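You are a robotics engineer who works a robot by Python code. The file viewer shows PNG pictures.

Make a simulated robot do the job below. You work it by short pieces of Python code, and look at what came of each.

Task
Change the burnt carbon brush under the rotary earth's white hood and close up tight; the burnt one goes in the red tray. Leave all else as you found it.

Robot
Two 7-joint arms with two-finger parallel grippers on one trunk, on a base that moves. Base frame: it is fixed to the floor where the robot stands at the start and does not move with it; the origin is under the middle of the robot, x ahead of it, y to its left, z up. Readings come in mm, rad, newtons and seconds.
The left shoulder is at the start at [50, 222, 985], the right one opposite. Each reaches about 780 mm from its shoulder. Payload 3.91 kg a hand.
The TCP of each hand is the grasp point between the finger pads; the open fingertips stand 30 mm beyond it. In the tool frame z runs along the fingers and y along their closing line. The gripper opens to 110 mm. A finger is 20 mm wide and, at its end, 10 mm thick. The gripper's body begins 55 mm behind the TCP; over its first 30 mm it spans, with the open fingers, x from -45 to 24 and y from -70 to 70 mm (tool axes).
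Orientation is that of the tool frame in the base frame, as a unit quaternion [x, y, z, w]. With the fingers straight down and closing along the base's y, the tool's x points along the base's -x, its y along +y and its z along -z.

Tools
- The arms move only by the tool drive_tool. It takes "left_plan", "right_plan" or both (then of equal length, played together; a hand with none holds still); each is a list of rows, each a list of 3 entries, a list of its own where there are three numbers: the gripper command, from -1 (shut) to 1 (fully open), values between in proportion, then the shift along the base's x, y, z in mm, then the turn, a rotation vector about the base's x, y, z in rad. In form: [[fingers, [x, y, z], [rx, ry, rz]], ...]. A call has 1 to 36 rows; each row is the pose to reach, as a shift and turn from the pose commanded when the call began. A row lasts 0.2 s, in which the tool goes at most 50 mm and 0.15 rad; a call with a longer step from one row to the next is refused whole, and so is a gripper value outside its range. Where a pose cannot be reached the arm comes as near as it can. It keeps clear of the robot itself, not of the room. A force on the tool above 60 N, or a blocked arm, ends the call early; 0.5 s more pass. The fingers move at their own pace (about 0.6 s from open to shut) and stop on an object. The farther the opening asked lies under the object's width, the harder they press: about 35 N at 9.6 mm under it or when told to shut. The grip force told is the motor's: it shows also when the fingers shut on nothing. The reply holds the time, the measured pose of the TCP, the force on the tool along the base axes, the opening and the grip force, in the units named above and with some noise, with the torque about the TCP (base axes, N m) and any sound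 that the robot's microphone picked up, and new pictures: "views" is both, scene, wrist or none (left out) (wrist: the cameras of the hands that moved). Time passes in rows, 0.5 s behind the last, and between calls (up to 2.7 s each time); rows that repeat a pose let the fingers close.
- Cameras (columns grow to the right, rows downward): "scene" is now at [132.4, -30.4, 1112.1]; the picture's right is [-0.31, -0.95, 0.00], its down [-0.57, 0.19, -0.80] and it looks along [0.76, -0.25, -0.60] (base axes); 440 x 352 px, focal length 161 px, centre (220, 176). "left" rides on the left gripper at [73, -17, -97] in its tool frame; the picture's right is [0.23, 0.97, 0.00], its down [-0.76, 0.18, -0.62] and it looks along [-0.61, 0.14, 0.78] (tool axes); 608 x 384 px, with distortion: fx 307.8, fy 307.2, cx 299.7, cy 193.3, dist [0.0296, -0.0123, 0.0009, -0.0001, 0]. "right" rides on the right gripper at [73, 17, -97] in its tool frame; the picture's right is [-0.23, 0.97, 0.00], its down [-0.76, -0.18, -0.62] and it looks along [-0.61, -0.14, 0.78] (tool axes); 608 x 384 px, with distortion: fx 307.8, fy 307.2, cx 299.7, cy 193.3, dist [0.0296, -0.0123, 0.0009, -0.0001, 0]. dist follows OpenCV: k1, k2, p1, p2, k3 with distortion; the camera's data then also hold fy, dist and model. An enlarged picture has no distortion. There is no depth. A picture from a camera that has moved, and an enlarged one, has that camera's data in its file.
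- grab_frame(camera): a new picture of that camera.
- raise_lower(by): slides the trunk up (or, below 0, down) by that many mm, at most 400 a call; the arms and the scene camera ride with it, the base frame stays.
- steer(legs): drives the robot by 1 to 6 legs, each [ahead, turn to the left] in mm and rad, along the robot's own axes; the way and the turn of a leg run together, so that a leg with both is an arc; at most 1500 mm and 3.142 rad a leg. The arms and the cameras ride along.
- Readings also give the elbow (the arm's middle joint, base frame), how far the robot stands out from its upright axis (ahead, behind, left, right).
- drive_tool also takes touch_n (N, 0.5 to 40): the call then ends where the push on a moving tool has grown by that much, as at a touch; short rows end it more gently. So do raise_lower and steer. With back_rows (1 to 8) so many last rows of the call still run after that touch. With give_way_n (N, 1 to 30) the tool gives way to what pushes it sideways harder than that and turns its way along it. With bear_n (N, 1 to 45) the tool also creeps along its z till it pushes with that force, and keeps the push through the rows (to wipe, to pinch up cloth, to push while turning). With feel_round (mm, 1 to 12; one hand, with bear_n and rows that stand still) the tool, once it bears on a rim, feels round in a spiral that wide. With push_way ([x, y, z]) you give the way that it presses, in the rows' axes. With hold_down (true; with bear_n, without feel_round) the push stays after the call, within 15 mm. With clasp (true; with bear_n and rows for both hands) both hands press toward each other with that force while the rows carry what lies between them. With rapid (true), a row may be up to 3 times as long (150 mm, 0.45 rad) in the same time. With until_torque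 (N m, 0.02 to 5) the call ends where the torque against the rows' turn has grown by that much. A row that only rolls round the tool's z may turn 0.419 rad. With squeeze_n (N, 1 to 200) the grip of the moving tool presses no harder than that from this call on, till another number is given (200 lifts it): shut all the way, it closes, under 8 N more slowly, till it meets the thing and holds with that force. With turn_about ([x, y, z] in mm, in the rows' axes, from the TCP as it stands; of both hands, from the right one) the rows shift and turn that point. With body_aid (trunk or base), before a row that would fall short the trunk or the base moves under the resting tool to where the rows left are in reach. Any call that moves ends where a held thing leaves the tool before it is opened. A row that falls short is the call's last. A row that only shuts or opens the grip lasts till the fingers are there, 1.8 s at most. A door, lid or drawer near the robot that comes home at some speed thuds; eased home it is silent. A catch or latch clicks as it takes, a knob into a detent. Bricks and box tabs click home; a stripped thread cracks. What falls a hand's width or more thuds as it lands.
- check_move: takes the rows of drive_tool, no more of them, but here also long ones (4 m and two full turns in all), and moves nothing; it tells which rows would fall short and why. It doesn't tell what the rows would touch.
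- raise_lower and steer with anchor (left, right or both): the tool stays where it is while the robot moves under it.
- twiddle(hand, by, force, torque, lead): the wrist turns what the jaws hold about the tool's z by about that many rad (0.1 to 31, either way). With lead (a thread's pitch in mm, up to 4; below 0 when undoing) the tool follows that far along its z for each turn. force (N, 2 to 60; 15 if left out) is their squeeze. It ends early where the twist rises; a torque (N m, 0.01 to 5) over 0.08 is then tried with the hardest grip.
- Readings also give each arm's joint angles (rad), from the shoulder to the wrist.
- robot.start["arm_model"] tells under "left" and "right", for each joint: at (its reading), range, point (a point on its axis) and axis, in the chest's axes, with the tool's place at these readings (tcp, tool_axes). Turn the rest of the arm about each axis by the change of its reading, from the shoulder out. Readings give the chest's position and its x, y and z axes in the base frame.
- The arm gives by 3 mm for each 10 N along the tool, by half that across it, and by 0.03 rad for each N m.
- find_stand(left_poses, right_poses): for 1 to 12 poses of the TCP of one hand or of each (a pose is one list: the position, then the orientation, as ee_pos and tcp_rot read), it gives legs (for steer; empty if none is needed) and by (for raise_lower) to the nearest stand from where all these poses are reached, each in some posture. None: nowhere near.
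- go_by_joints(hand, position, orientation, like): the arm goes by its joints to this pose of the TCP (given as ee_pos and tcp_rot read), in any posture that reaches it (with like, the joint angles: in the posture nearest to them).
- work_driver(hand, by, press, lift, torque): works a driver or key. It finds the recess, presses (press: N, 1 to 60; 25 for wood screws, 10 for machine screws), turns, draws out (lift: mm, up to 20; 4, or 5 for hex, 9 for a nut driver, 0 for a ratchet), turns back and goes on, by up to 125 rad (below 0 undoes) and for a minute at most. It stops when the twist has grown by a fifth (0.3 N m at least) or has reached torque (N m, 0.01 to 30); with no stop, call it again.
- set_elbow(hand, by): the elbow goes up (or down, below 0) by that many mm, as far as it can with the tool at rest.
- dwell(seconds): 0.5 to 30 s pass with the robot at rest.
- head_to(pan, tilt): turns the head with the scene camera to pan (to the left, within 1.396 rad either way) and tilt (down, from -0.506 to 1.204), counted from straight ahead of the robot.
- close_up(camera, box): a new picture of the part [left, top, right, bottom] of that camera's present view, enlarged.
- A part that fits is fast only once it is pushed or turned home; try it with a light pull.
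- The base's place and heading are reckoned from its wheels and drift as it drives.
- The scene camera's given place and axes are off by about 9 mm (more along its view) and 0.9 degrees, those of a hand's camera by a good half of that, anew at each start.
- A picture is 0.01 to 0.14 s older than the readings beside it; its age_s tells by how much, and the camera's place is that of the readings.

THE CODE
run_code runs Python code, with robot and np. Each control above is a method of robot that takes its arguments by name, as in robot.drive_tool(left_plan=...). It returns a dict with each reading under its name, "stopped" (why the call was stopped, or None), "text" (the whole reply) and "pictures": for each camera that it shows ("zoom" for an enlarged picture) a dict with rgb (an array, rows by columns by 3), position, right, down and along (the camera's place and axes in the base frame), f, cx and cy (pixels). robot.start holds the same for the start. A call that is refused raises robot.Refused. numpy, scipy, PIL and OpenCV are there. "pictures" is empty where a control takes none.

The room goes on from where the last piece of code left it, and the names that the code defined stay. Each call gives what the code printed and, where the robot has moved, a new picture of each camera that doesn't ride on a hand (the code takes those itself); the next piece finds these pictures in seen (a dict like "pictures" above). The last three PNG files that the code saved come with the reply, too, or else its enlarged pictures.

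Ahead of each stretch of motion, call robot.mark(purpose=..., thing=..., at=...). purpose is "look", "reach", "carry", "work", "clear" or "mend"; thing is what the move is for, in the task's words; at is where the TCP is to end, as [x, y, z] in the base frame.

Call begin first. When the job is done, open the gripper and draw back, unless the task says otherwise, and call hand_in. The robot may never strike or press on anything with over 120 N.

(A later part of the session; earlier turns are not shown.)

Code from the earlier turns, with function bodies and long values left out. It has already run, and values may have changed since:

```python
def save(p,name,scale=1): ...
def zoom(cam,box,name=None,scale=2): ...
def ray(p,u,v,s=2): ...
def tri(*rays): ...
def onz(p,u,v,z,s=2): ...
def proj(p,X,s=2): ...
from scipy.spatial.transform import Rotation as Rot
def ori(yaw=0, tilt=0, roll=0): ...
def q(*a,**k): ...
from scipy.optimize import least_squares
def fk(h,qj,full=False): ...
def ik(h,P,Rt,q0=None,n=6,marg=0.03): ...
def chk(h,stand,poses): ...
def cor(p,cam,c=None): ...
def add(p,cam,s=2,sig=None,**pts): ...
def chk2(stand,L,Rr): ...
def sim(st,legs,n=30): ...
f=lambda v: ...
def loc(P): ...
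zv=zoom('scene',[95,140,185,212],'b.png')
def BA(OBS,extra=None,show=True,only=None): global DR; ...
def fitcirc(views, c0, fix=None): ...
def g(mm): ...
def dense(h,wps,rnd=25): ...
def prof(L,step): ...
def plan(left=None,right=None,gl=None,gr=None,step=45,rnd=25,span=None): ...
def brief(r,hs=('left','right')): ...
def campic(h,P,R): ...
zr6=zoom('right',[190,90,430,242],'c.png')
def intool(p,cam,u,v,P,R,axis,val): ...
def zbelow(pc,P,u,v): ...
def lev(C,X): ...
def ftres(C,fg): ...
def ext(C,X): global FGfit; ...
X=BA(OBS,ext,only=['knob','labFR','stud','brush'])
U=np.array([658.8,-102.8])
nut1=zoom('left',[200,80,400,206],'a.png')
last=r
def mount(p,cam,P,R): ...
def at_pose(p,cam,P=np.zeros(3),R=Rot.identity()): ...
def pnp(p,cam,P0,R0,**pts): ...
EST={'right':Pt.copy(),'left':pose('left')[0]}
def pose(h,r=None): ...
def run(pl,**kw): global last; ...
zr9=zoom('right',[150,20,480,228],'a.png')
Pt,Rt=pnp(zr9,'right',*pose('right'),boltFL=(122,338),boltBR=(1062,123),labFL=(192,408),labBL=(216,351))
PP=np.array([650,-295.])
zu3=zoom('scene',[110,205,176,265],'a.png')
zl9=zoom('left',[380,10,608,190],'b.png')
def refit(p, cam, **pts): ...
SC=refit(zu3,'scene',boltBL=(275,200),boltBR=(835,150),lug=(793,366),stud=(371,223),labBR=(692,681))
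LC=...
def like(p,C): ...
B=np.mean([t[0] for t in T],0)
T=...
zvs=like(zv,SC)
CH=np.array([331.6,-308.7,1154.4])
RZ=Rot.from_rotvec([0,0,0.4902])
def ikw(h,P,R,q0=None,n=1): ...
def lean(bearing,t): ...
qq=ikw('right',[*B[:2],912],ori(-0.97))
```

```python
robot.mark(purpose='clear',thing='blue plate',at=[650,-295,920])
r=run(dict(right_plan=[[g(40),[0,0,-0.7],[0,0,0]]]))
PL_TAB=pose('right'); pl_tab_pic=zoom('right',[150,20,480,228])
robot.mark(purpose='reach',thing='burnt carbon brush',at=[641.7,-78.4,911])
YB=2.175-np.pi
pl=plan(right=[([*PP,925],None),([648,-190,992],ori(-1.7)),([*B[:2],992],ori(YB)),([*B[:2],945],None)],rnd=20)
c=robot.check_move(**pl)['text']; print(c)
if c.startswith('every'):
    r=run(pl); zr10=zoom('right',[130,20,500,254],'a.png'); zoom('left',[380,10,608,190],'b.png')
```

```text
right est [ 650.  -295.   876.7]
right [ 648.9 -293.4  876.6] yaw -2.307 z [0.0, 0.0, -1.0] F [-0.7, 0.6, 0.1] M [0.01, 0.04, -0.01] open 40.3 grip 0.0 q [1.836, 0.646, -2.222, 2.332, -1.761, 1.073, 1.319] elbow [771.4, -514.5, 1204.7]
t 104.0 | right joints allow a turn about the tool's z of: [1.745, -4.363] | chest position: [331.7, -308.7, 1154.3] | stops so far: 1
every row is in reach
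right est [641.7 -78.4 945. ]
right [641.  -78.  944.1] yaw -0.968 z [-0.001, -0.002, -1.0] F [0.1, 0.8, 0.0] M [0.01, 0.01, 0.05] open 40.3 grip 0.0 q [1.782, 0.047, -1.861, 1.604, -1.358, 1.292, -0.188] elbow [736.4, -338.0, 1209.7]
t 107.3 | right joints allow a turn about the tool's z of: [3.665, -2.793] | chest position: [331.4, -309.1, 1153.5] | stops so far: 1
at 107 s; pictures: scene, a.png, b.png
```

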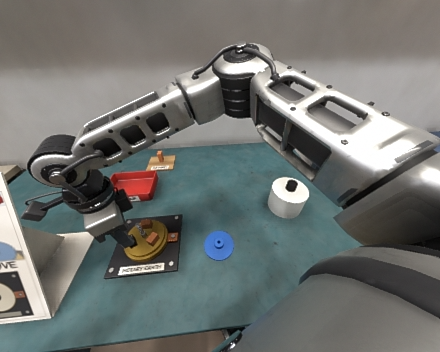

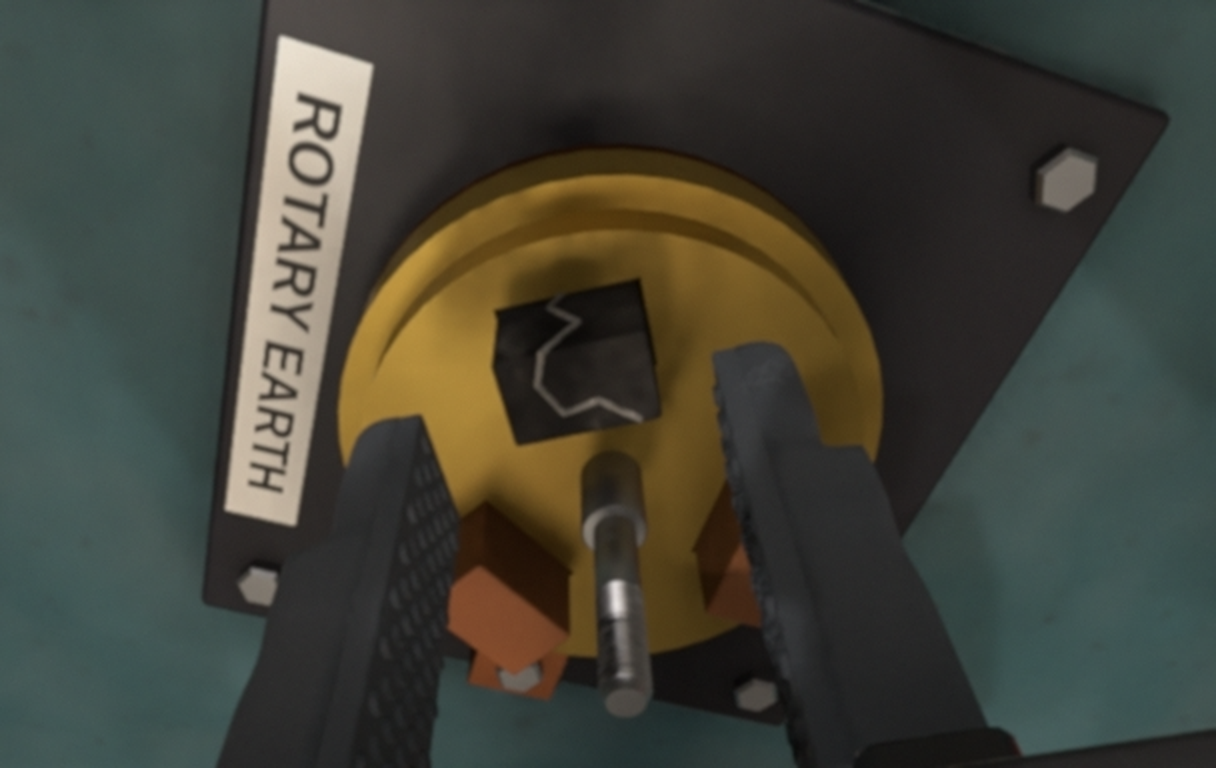

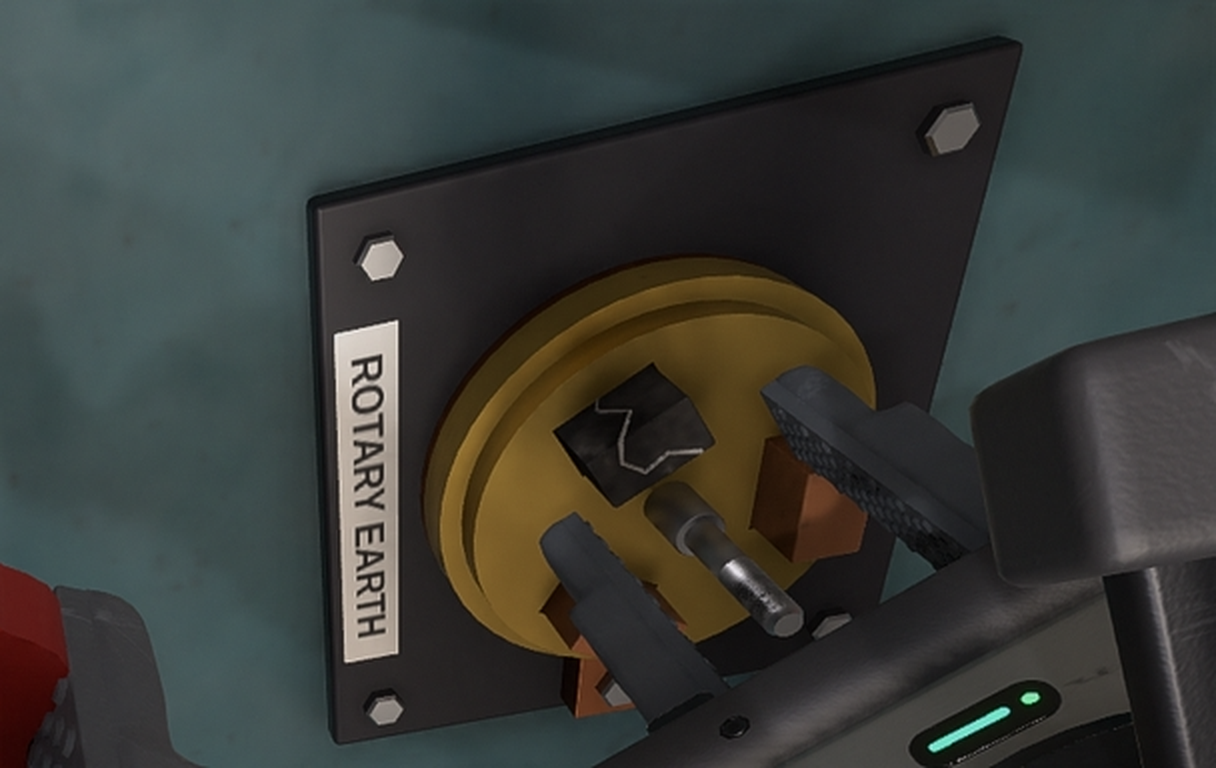

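```python
Pt,Rt=pnp(zr10,'right',*pose('right'),boltBL=(1068,181),boltBR=(756,695),lug=(519,678),labFL=(280,36),labBL=(373,65),labFR=(225,511),labBR=(296,526),stud=(625,703)); EST['right']=Pt
pc=at_pose(zr10,'right',Pt,Rt); T=np.array([onz(pc,u,v,898.9) for u,v in [(494,361),(648,330),(662,414),(518,445)]]); print(T,T.mean(0))
Bc=(T.mean(0)+B)/2
pl=plan(right=[([*Bc[:2],911],ori(YB))],step=20); pl['right_plan']+=[[-1,*pl['right_plan'][-1][1:]]]
r=run(pl); zoom('right',[150,20,480,228],'c.png')
robot.mark(purpose='work',thing='burnt carbon brush',at=[641.7,-78.4,947])
r=run(dict(right_plan=[[-1,[0,0,z],[0,0,0]] for z in (4,12,24,36)]),touch_n=25)
zoom('right',[150,20,480,228],'a.png'); zoom('scene',[110,205,176,265],'b.png')
```

```text
pnp [641.1 -77.  942.3] d [-0.5  1.3 -2.7] [-0.0037, -0.0015, 0.0012] res 2.5
[[627.5 -78.4 898.9]
 [647.9 -64.6 898.9]
 [656.2 -77.3 898.9]
 [636.3 -91.5 898.9]] [642.  -78.  898.9]
right est [641.8 -78.2 911. ]
right [643.8 -79.4 914.8] yaw -0.968 z [-0.0, -0.004, -1.0] F [-0.2, 0.2, -0.1] M [0.01, -0.02, 0.01] open 24.2 grip 35.3 q [1.728, 0.04, -1.906, 1.599, -1.412, 1.243, -0.178] elbow [737.8, -334.2, 1190.8]
t 108.7 | right joints allow a turn about the tool's z of: [3.491, -2.793] | chest position: [331.6, -309.1, 1153.6] | stops so far: 1
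right est [641.8 -78.2 947. ]
right [641.9 -79.8 949.9] yaw -0.968 z [-0.0, -0.004, -1.0] F [0.5, -0.2, -0.3] M [-0.03, 0.01, 0.06] open 24.2 grip 35.3 q [1.787, 0.058, -1.848, 1.616, -1.356, 1.304, -0.185] elbow [738.1, -339.6, 1214.4]
t 110.5 | right joints allow a turn about the tool's z of: [3.665, -2.793] | chest position: [331.5, -309.2, 1153.6] | stops so far: 1
at 111 s; pictures: scene, c.png, a.png, b.png
```

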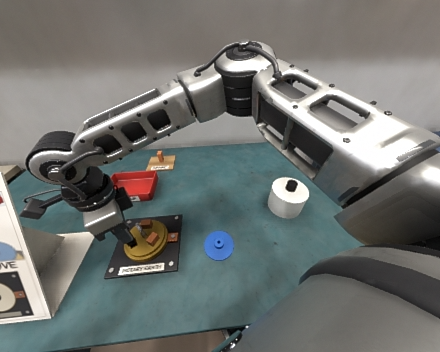

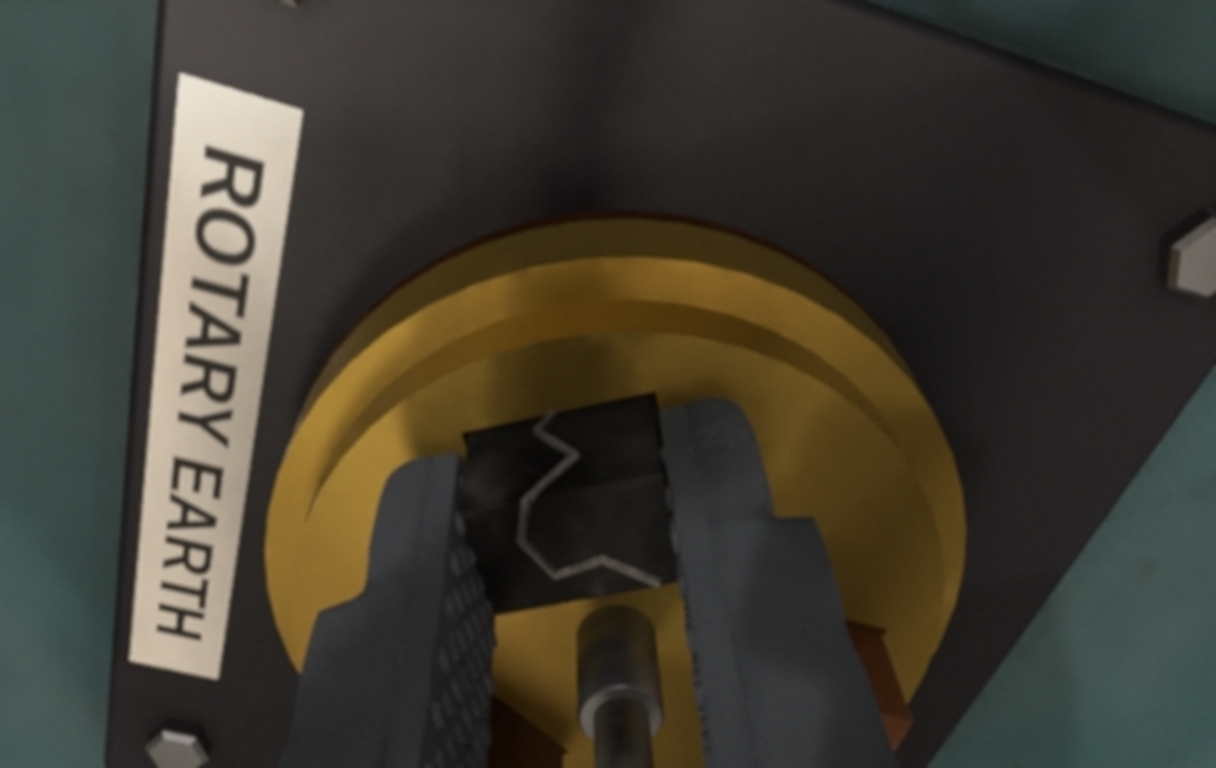

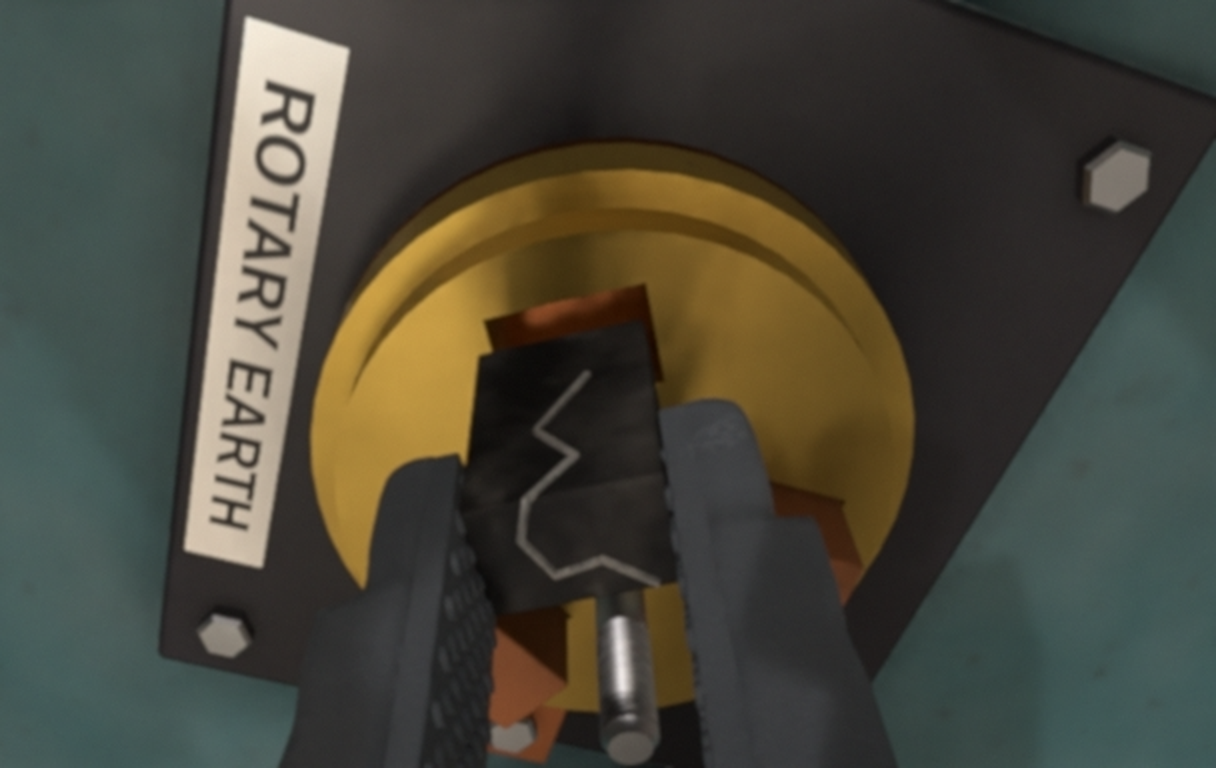

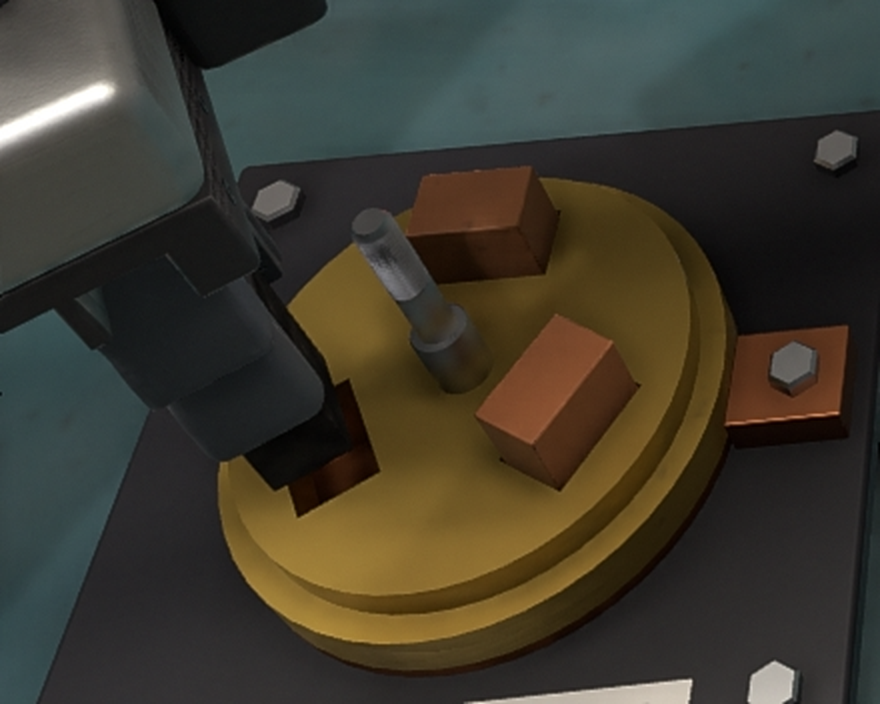

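```python
Rtr=lean(0.9,0.22)*ori(0.9-np.pi); Ptr=np.array([857,-8,856])-Rtr.apply([0,0,56])
robot.mark(purpose='carry',thing='burnt carbon brush',at=(Ptr-[0,0,7]).round(0).tolist())
pl=plan(right=[([641.8,-78.2,1014],None),([740,-85,1014],ori(-1.7)),(Ptr+[-5,-6,65],Rtr),(Ptr,None)],rnd=18)
c=robot.check_move(**pl)['text']; print(c,len(pl['right_plan']))
if c.startswith('every'):
    r=run(pl)
    r=run(dict(right_plan=[[-1,[0,0,-z],[0,0,0]] for z in (2,4,6,8,10,12,14)]),touch_n=2.5)
    zoom('right',[130,20,500,254],'a.png'); zoom('scene',[95,140,185,212],'b.png'); zu4=zoom('scene',[110,205,176,265],'c.png')
```

```text
every row is in reach 14
right est [849.4 -17.6 910.7]
right [849.5 -19.8 913.5] yaw -2.240 z [0.14, 0.171, -0.975] F [1.1, -0.6, 0.0] M [0.0, 0.0, 0.01] open 24.2 grip 34.9 q [1.623, -0.024, -1.951, 0.84, -1.372, 1.121, 0.442] elbow [727.8, -319.9, 1161.0]
t 113.8 | right joints allow a turn about the tool's z of: [2.618, -3.316] | chest position: [331.9, -309.1, 1154.1] | stops so far: 1
right est [849.4 -17.6 904.9]
right [850.3 -20.6 904.9] yaw -2.240 z [0.14, 0.171, -0.975] F [-0.1, -0.7, 0.4] M [0.02, 0.03, 0.0] open 24.2 grip 34.8 q [1.602, -0.031, -1.955, 0.817, -1.377, 1.11, 0.429] elbow [728.7, -316.7, 1153.8]
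t 115.6 | right joints allow a turn about the tool's z of: [2.618, -3.316] | chest position: [331.8, -309.1, 1154.0] | stops so far: 1 | stopped in row 7 (right hand): the force on the tool changed by as much as was asked; the commanded pose now lies on the row's line, as far along as the tool got
at 116 s; pictures: scene, a.png, b.png, c.png
```

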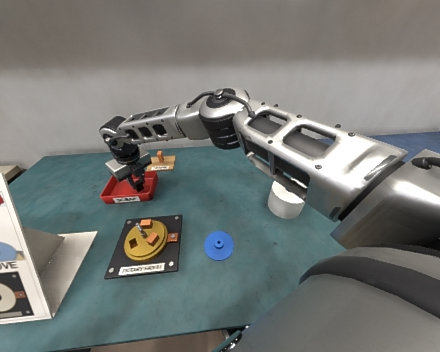

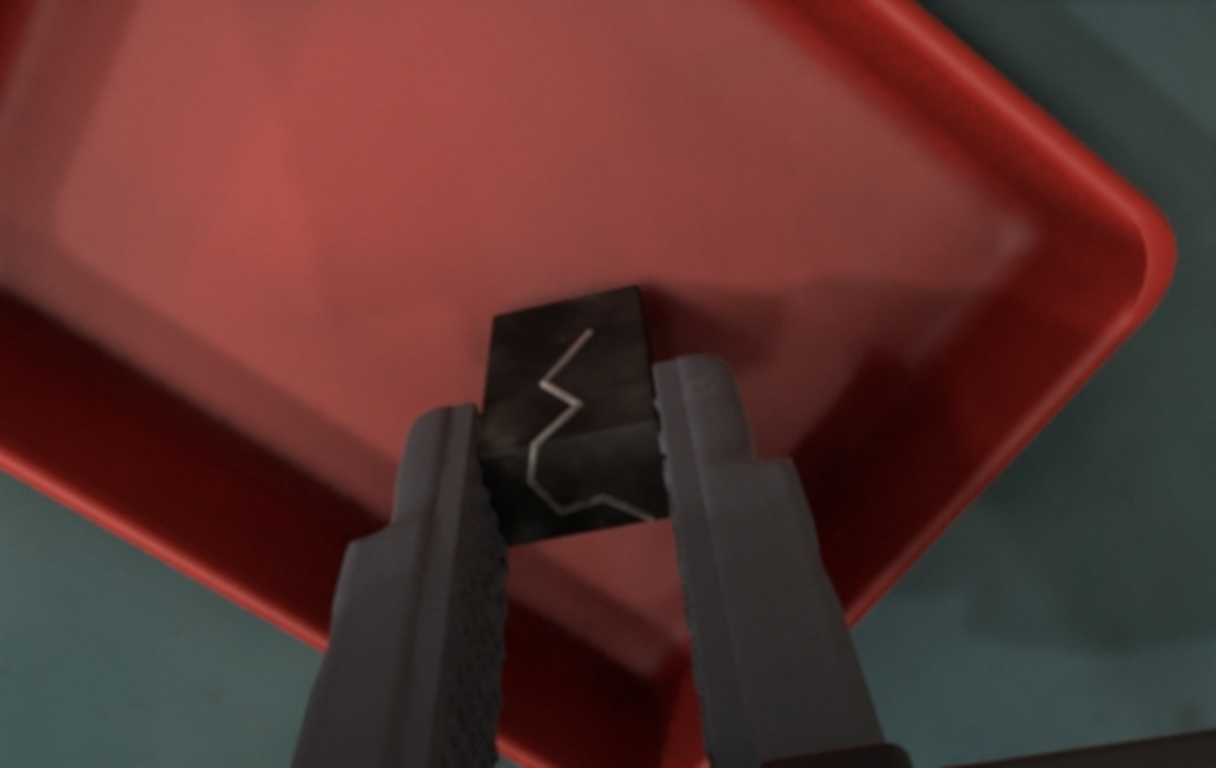

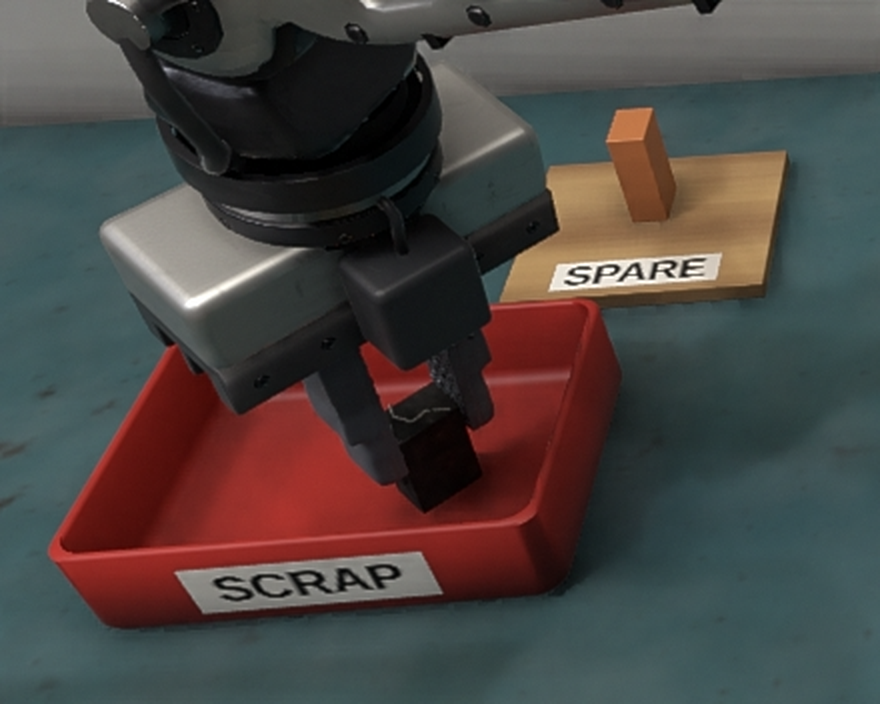

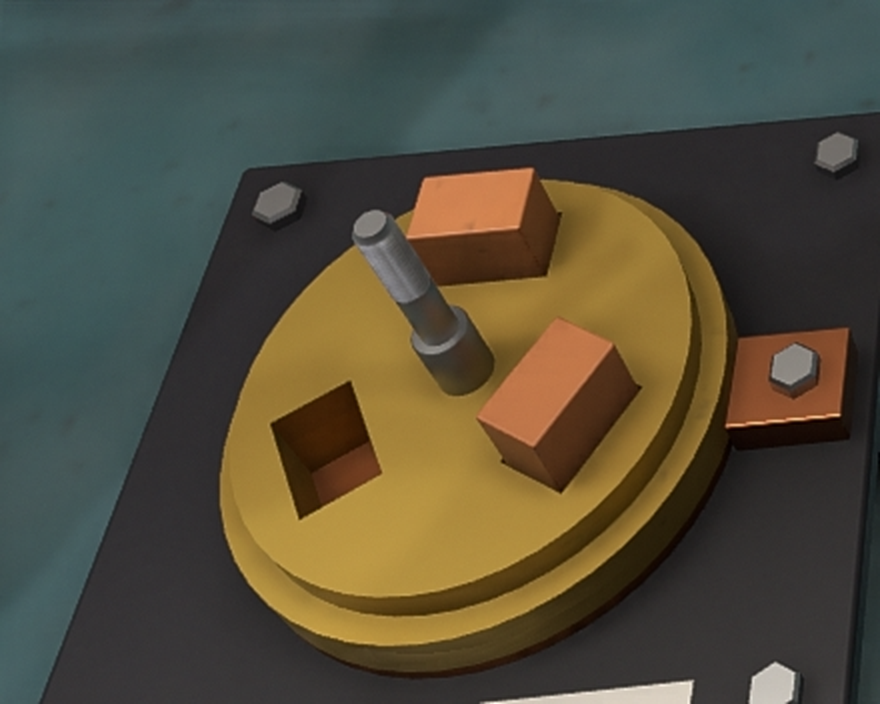

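```python
zl10=zoom('left',[420,70,534,142],'a.png'); zl10b=zoom('left',[380,10,608,190],'b.png')
def seq(h,poses,gv=0):
    P0,R0=pose(h); return {h+'_plan':[[gv,(np.array(P)-P0).tolist(),(R*R0.inv()).as_rotvec().tolist()] for P,R in poses]}
def Rg(bear,t): return lean(bear,t)*ori(bear-np.pi)
SP=np.array([1027,-45.6,891.5]); PK=np.array([641.8,-78.2,896.5])
for t,bear in ((0.9,0.08),(1.0,0.08),(1.05,0.08),(1.1,0.08),(0.9,0.18),(1.0,0.18)):
    R1=Rg(bear,t); R2=Rg(0.603,t); P1=SP-R1.apply([0,0,15]); P2=PK-R2.apply([0,0,15])
    ps=[(pose('right')[0]+[0,0,45],pose('right')[1]),(P1+[-40,-3,35],R1),(P1,R1),(P1+[-10,0,90],R1),(P2+[0,0,95],R2),(P2,R2)]
    print(t,bear,robot.check_move(**seq('right',ps))['text'])
    qq=ikw('right',P1,R1); ikw('right',P2,R2,qq)
```

```text
0.9 0.08 every row is in reach
[1015.3  -46.5  900.8] err 1.5 [1.35, -0.27, -2.02, 0.14, -2.1, 0.82, 1.28] elbow [ 676.3 -267.1 1085.6] wrist [ 866.  -60. 1019.]
[632.1 -84.9 905.8] err 0.0 [1.84, -0.21, -2.21, 2.05, -2.41, 1.44, 2.43] elbow [ 691.5 -280.5 1218.5] wrist [ 509.5 -169.2 1024. ]
1.0 0.08 every row is in reach
[1014.4  -46.6  899.6] err 0.0 [1.39, -0.22, -2.2, 0.32, -2.16, 0.84, 1.54] elbow [ 690.5 -279.2 1091.2] wrist [ 855.1  -59.3 1002.3]
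[631.4 -85.4 904.6] err 0.0 [1.72, -0.19, -2.21, 2.05, -2.55, 1.6, 2.41] elbow [ 699.6 -281.6 1186.8] wrist [ 499.7 -176.  1007.3]
1.05 0.08 every row is in reach
[1014.   -46.6  899. ] err 0.0 [1.39, -0.21, -2.24, 0.37, -2.23, 0.85, 1.64] elbow [ 692.5 -281.4 1090.8] wrist [849.8 -59.8 993.5]
[631.1 -85.6 904. ] err 0.0 [1.61, -0.15, -2.18, 2.04, -2.67, 1.7, 2.34] elbow [ 710.1 -291.  1155.6] wrist [ 495.3 -179.   998.6]
1.1 0.08 every row is in reach
[1013.7  -46.7  898.3] err 0.0 [1.39, -0.21, -2.3, 0.39, -2.27, 0.85, 1.72] elbow [ 692.1 -281.4 1089.5] wrist [844.9 -60.2 984.5]
[630.8 -85.8 903.3] err 0.0 [1.51, -0.11, -2.15, 2.03, -2.79, 1.78, 2.26] elbow [ 715.9 -300.3 1126.8] wrist [ 491.3 -181.8  989.5]
0.9 0.18 every row is in reach
[1015.4  -47.7  900.8] err 0.0 [1.46, -0.12, -2.2, 0.47, -2.02, 0.78, 1.41] elbow [ 711.7 -297.8 1111.7] wrist [ 869.   -74.3 1019. ]
[632.1 -84.9 905.8] err 0.0 [1.75, -0.15, -2.16, 2.05, -2.46, 1.51, 2.35] elbow [ 707.  -291.7 1195.2] wrist [ 509.5 -169.2 1024. ]
1.0 0.18 every row is in reach
[1014.6  -47.9  899.6] err 0.0 [1.46, -0.1, -2.22, 0.56, -2.23, 0.8, 1.62] elbow [ 716.  -303.7 1110.5] wrist [ 857.3  -76.4 1002.3]
[631.4 -85.4 904.6] err 0.0 [1.61, -0.12, -2.14, 2.05, -2.63, 1.67, 2.3] elbow [ 715.1 -297.2 1156.5] wrist [ 499.7 -176.  1007.3]
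at 116 s; pictures: scene, a.png, b.png
```

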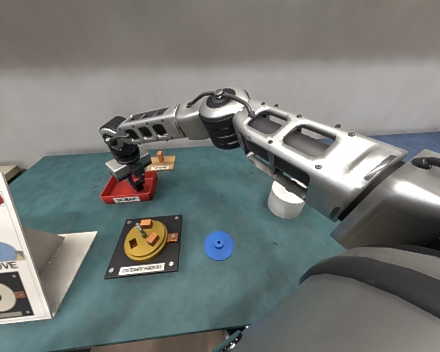

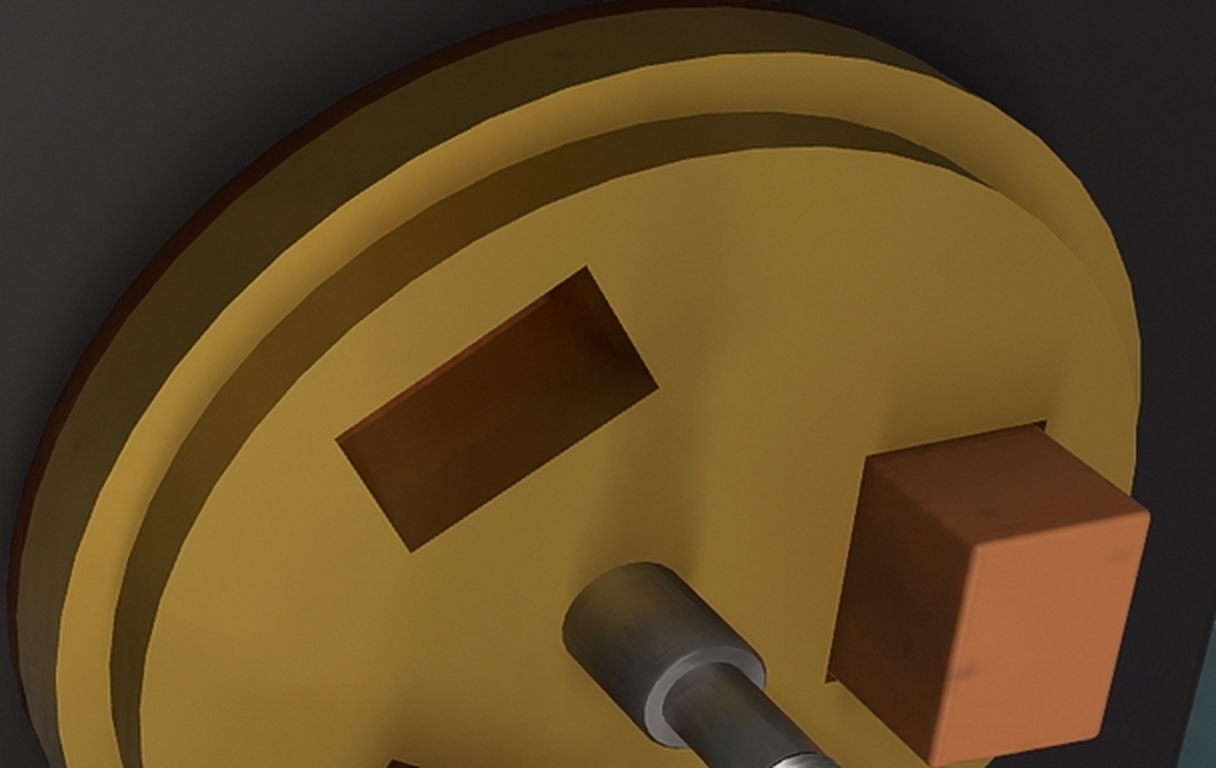

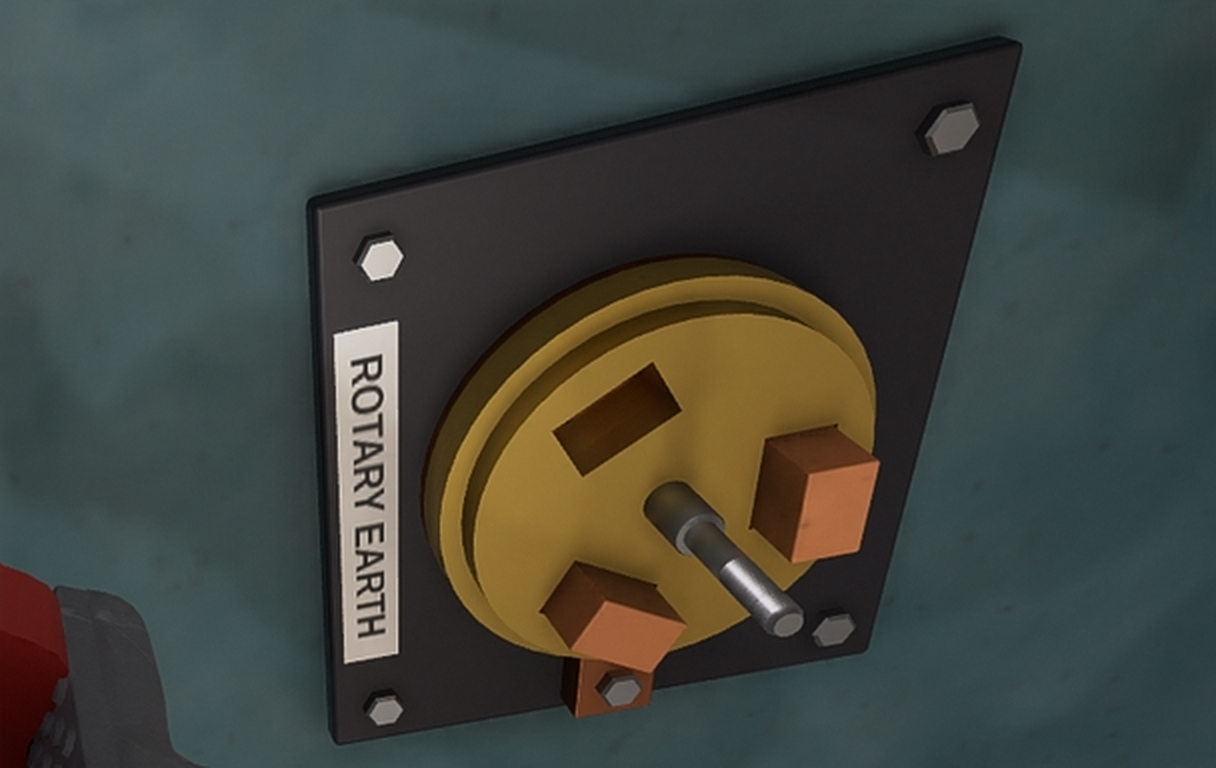

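```python
SC=refit(zu4,'scene',boltBL=(276,201),boltBR=(835,151),lug=(793,367),stud=(372,224),labBR=(692,682))
T=[tri(ray(SC,*a),ray(like(zl10,LC),*b)) for a,b in [((270,423),(586,265)),((350,381),(659,387)),((382,472),(411,553)),((300,519),(334,440))]]
print(T); PC=np.array([t[0] for t in T]); print(PC.mean(0),[np.linalg.norm(PC[i]-PC[i-1]).round(1) for i in range(4)],np.arctan2(*((PC[0]+PC[1]-PC[2]-PC[3])[1::-1])))
ZH=PC[:,2].mean()
PCl=np.array([onz(like(zl10,LC),u,v,ZH) for u,v in [(586,265),(659,387),(411,553),(334,440)]]); print(PCl,PCl.mean(0),[np.linalg.norm(PCl[i]-PCl[i-1]).round(1) for i in range(4)],np.arctan2(*((PCl[0]+PCl[1]-PCl[2]-PCl[3])[1::-1])))
def tl(p,cam,u,v,axis,val):
    o,d=ray(at_pose(p,cam),u,v); return o+d*(val-o[axis])/d[axis]
print([tl(zr6,'right',u,v,0,7) for u,v in [(135,342),(75,495),(5,530),(1045,160),(1115,295),(1192,303)]])
print([tl(nut1,'left',u,v,0,7) for u,v in [(245,320),(188,497),(117,499),(48,680),(935,450),(980,645),(1057,680)]])
for z in (899,901,903): print(z,[np.linalg.norm(onz(like(zl10,LC),u,v,z)[:2]-U).round(1) for u,v in [(644,715),(720,645),(767,670)]])
```

```text
refit [0.0005, 0.0002, -0.0032, -0.0091, -0.6919, -1.1923] 1.3
[(array([647.8, -64.3, 879.9]), [0.1, 0.1]), (array([657.3, -78. , 879.9]), [0.2, 0.2]), (array([636.2, -92.8, 880.1]), [0.1, 0.1]), (array([626.6, -79.2, 880. ]), [0.1, 0.1])]
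[642.  -78.6 880. ] [np.float64(25.9), np.float64(16.7), np.float64(25.7), np.float64(16.7)] 0.6135037112347907
[[647.8 -64.2 880. ]
 [657.5 -78.1 880. ]
 [636.2 -92.9 880. ]
 [626.5 -79.2 880. ]] [642.  -78.6 880. ] [np.float64(26.0), np.float64(16.9), np.float64(25.9), np.float64(16.8)] 0.6113944832124214
[array([  7. , -43.7,  28.2]), array([  7. , -43.6,   3.5]), array([  7. , -49.1,   0.3]), array([ 7. , 43.5, 27. ]), array([ 7. , 43.2,  3.4]), array([ 7. , 48. ,  0.4])]
[array([  7. , -26.3,  26.2]), array([  7. , -26.3,   2.5]), array([  7. , -30.4,   0.8]), array([  7. , -30.4, -17.3]), array([ 7. , 27.1, 28.6]), array([ 7. , 26.8,  3.5]), array([ 7. , 31.9,  1.2])]
899 [np.float64(5.8), np.float64(6.0), np.float64(5.7)]
901 [np.float64(6.9), np.float64(7.3), np.float64(5.4)]
903 [np.float64(8.2), np.float64(8.7), np.float64(5.7)]
at 116 s; pictures: none, as the robot has not moved
```

```python
for i,k in enumerate(('pk0','pk1','pk2','pk3')): X[k]=(PC[i]+PCl[i])/2
TL=1.0; R1=Rg(0.10,TL); P1=SP-R1.apply([0,0,15])
robot.mark(purpose='clear',thing='burnt carbon brush',at=[849,-18,950])
r=run(dict(right_plan=[[g(40),[0,0,0],[0,0,0]]]))
robot.mark(purpose='reach',thing='spare carbon brush',at=P1.round(0).tolist())
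pl=plan(right=[(pose('right')[0]+[-3,-4,45],None),(P1-R1.apply([0,0,36]),R1)],rnd=20)
c=robot.check_move(**pl)['text']; print(c,len(pl['right_plan']))
if c.startswith('every'):
    r=run(pl); zr11=zoom('right',[130,0,500,234],'a.png'); zv2=zoom('scene',[95,140,185,212],'b.png')
```

```text
right est [849.4 -17.6 904.9]
right [850.3 -20.6 904.8] yaw -2.240 z [0.14, 0.171, -0.975] F [-0.5, 0.4, 0.0] M [-0.02, -0.01, -0.02] open 40.1 grip 0.2 q [1.602, -0.031, -1.955, 0.817, -1.377, 1.11, 0.429] elbow [728.7, -316.7, 1153.8]
t 116.2 | left_mean force: [-0.41, 0.17, -0.27] | right_mean force: [-0.21, 0.13, 0.19] | right joints allow a turn about the tool's z of: [2.618, -3.316] | chest position: [331.9, -309.1, 1154.1] | stops so far: 1
every row is in reach 11
right est [984.3 -49.9 919.1]
right [983.7 -51.4 919.3] yaw -3.045 z [0.837, 0.088, -0.54] F [0.0, 0.0, -0.2] M [-0.02, -0.01, -0.02] open 40.1 grip 0.0 q [1.562, -0.061, -2.211, 0.805, -2.258, 0.99, 1.777] elbow [724.4, -310.6, 1139.0]
t 118.9 | right joints allow a turn about the tool's z of: [1.396, -4.887] | chest position: [331.8, -309.0, 1153.7] | stops so far: 1
at 119 s; pictures: scene, a.png, b.png
```

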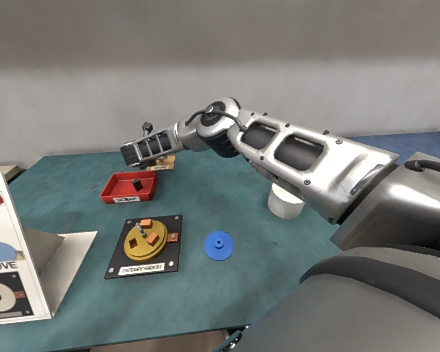

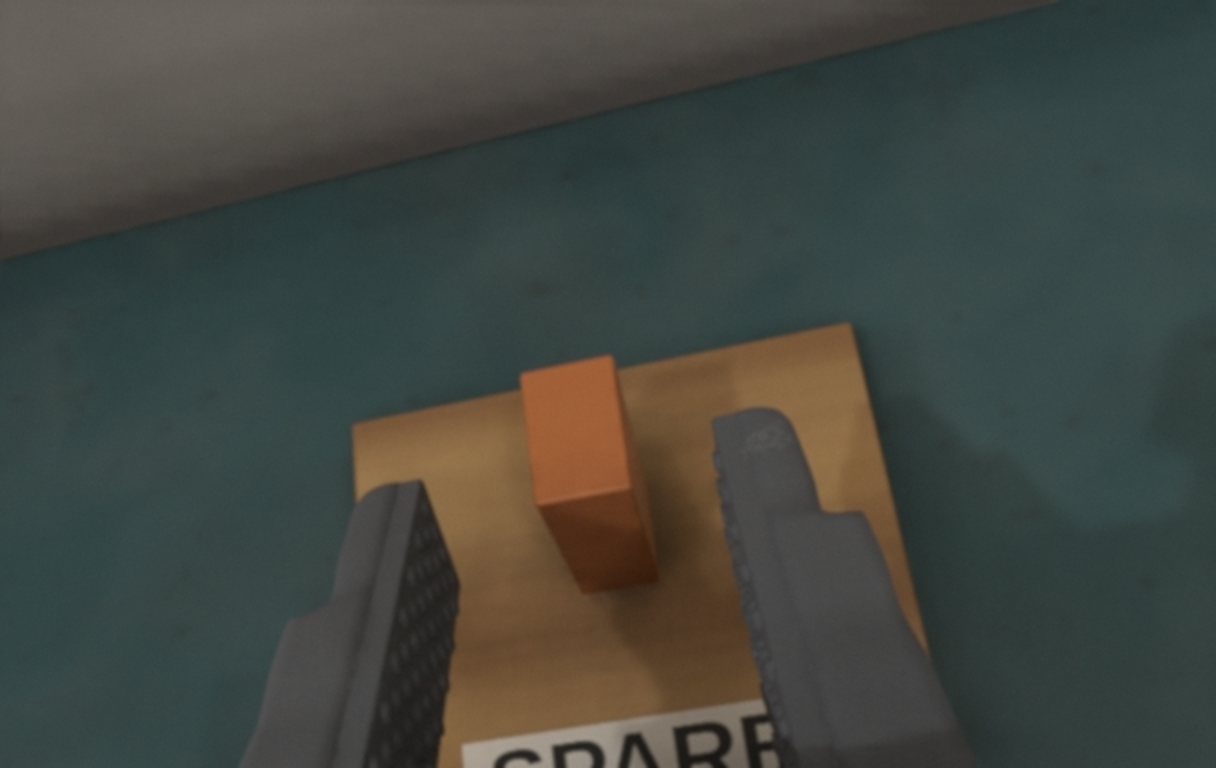

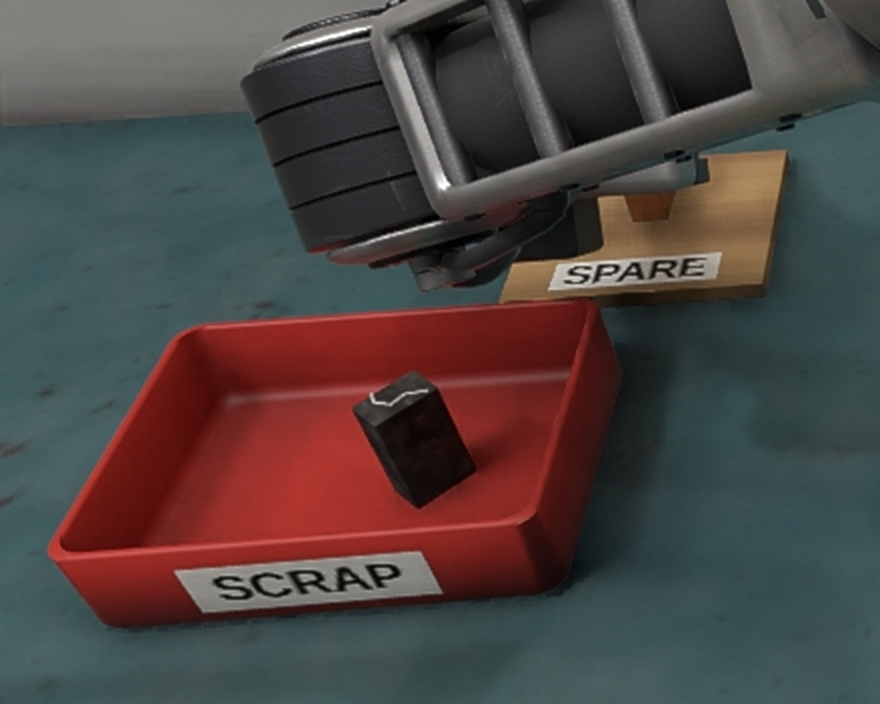

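```python
P,R=pose('right'); pc=at_pose(zr11,'right',P,R)
uv=np.array([(520,374),(612,354),(632,487),(537,504),(583,592),(657,580)],float)
def box(c,yaw,H=45): return np.array(c)+Rot.from_rotvec([0,0,yaw]).apply([[12.4,7.9,0],[12.4,-7.9,0],[-12.4,-7.9,0],[-12.4,7.9,0],[-12.4,7.9,-H],[-12.4,-7.9,-H]])
rr=least_squares(lambda x:(proj(pc,box(x[:3],x[3],x[4]))-uv).ravel(),[1027,-46,895,0.08,45]); print(np.round(rr.x,3).tolist(),rr.fun)
zvs=like(zv,SC)
print([tri(ray(pc,*a),ray(zvs,*b)) for a,b in zip(uv,[(616,109),(652,107),(644,139),(606,141),(632,221),(668,219)])])
print(tri(ray(pc,352,424),ray(zvs,549,166)),tri(ray(pc,850,323),ray(zvs,786,151)))
```

```text
[1026.768, -45.093, 891.673, 0.092, 42.249] [ 1.   0.2 -0.2  0.8 -0.3 -1.3 -0.9  0.2 -1.5  1.   2.  -0.8]
[(array([1034.5,  -37.8,  897.9]), [0.4, 0.4]), (array([1036.4,  -52.9,  897.4]), [0.4, 0.4]), (array([1012.7,  -55.2,  896.7]), [0.6, 0.6]), (array([1011.1,  -40. ,  897.3]), [0.2, 0.2]), (array([1012.2,  -39.6,  854. ]), [0.1, 0.1]), (array([1013.8,  -54.6,  853.4]), [0.6, 0.6])]
(array([1056.7,   10.9,  853.3]), [0.0, 0.0]) (array([1066.7,  -96.7,  852.4]), [0.5, 0.5])
at 119 s; pictures: none, as the robot has not moved
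```

```python
R1=Rg(0.092,TL); P1=np.array([1024,-46.2,893.0])-R1.apply([0,0,15])
pl=plan(right=[(P1,R1)],step=18,gr=g(30)); pl['right_plan']+=[[g(30),*pl['right_plan'][-1][1:]],[-1,*pl['right_plan'][-1][1:]]]
c=robot.check_move(**pl)['text']; print(c)
if c.startswith('every'):
    r=run(pl); zr12=zoom('right',[210,90,390,204],'a.png'); zoom('right',[130,0,500,234],'b.png'); SP_POSE=pose('right')
```

```text
every row is in reach
right est [1011.4  -47.4  901.1]
right [1011.   -47.9  901.3] yaw -3.046 z [0.837, 0.076, -0.542] F [-0.4, 0.5, 1.1] M [0.0, -0.01, -0.02] open 14.9 grip 35.5 q [1.431, -0.161, -2.19, 0.456, -2.206, 0.869, 1.599] elbow [703.7, -290.6, 1104.1]
t 120.6 | left_mean force: [0.03, 0.11, -0.2] | right_mean force: [0.26, 0.04, 0.05] | right joints allow a turn about the tool's z of: [1.396, -4.538] | chest position: [331.9, -309.1, 1153.7] | stops so far: 1
at 121 s; pictures: scene, a.png, b.png
```

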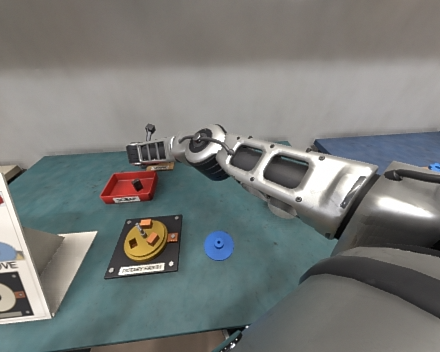

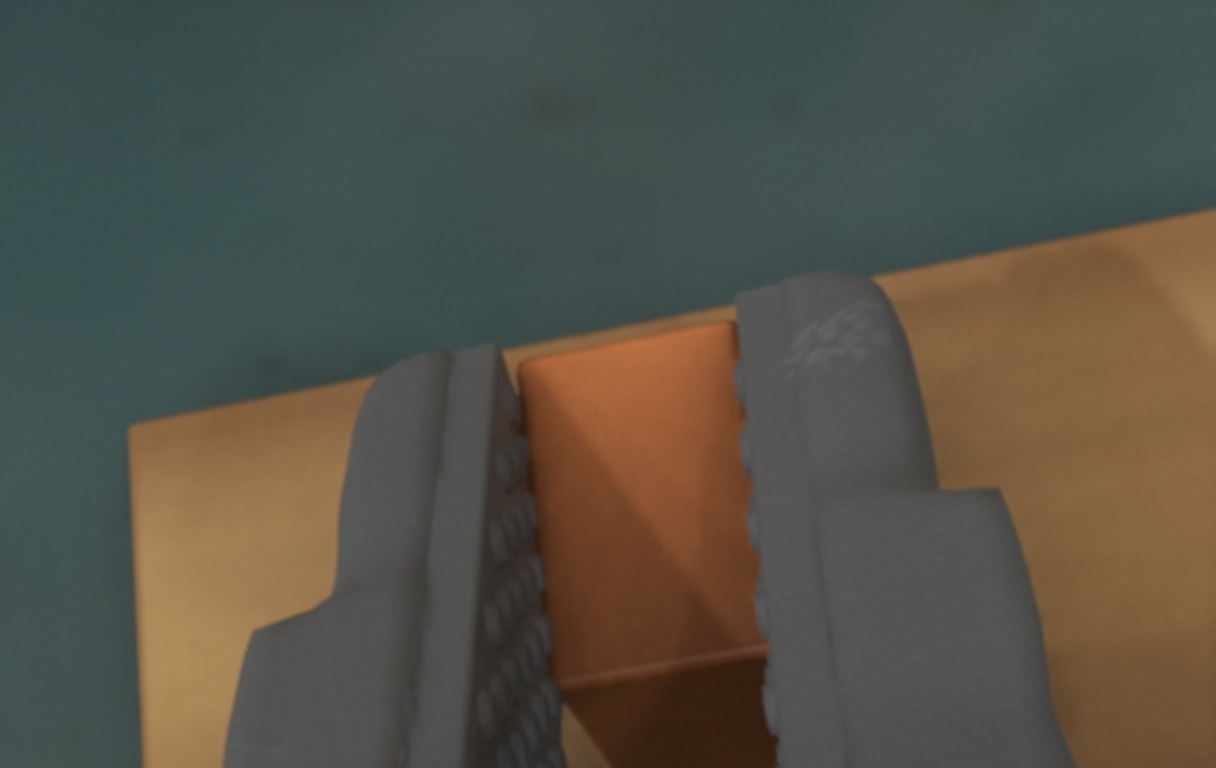

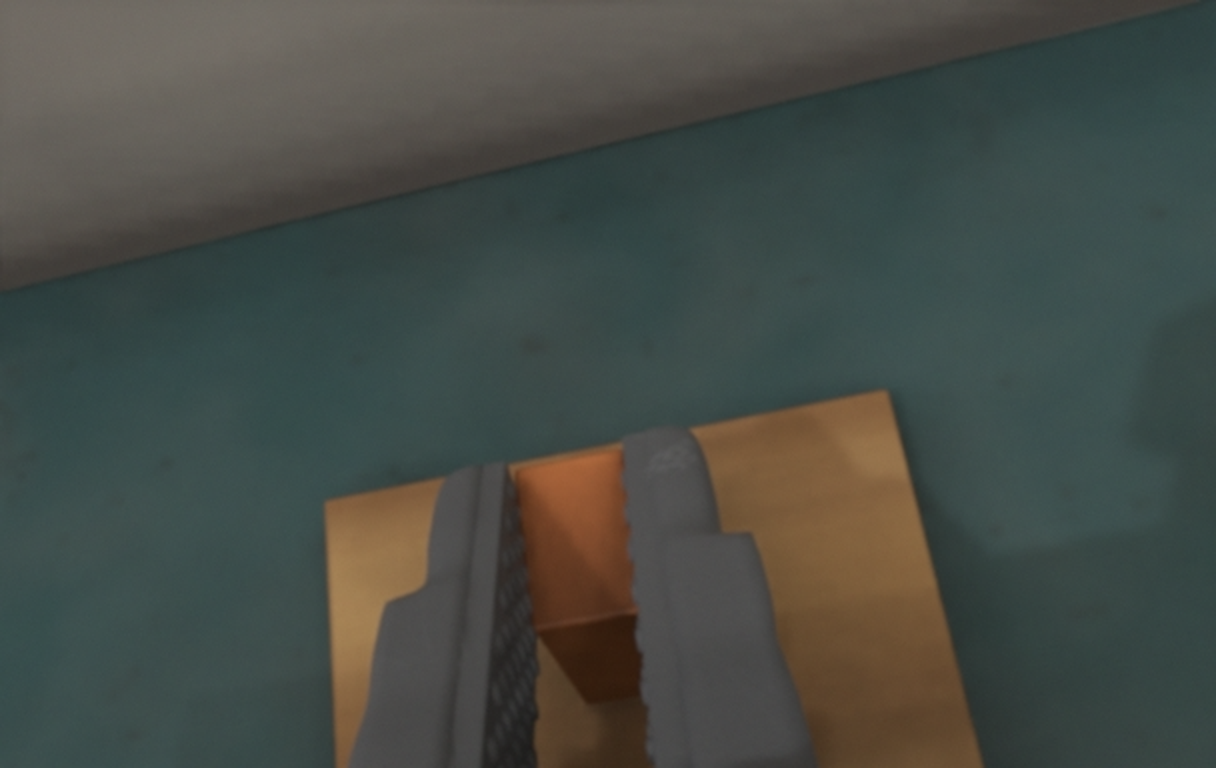

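```python
P,R=SP_POSE; pc=at_pose(zr12,'right',P,R)
T=np.array([onz(pc,u,v,896.7) for u,v in [(517,362),(735,318),(770,648),(556,690)]]); print(T,T.mean(0))
topT=R.inv().apply(T.mean(0)-P); upT=R.inv().apply([0,0,1]); print(topT,np.round(upT,3).tolist())
R2=Rot.from_rotvec([0,0,0.610-0.092])*R
PKC=np.mean([X[k] for k in ('pk0','pk1','pk2','pk3')],0)
P2=PKC+[0,0,44+7]-R2.apply(topT)
robot.mark(purpose='carry',thing='spare carbon brush',at=(P2-[0,0,31]).round(0).tolist())
pl=plan(right=[(P+[-4,-2,40],None),([940,-60,975],None),([760,-80,1002],Rot.from_rotvec([0,0,0.35])*R),([*P2[:2],1002],R2),(P2,None)],rnd=25)
c=robot.check_move(**pl)['text']; print(c,len(pl['right_plan']))
if c.startswith('every'):
    r=run(pl); zr13=zoom('right',[130,20,500,254],'a.png'); zl11=zoom('left',[400,55,580,169],'b.png'); zu5=zoom('scene',[110,205,176,265],'c.png')
```

```text
[[1035.1  -38.2  896.7]
 [1036.4  -53.3  896.7]
 [1012.7  -54.3  896.7]
 [1011.2  -40.3  896.7]] [1023.9  -46.5  896.7]
[ 3.   0.3 12.9] [0.84, 0.002, -0.542]
every row is in reach 13
right est [631.6 -85.5 935.4]
right [632.1 -87.6 934.4] yaw -2.538 z [0.691, 0.483, -0.538] F [-0.1, 0.5, -1.7] M [0.01, 0.01, 0.01] open 14.9 grip 34.7 q [1.763, -0.134, -2.124, 2.105, -2.519, 1.63, 2.349] elbow [708.9, -294.9, 1199.6]
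t 123.6 | right joints allow a turn about the tool's z of: [1.047, -1.222] | chest position: [331.9, -309.0, 1153.9] | stops so far: 1
at 124 s; pictures: scene, a.png, b.png, c.png
```

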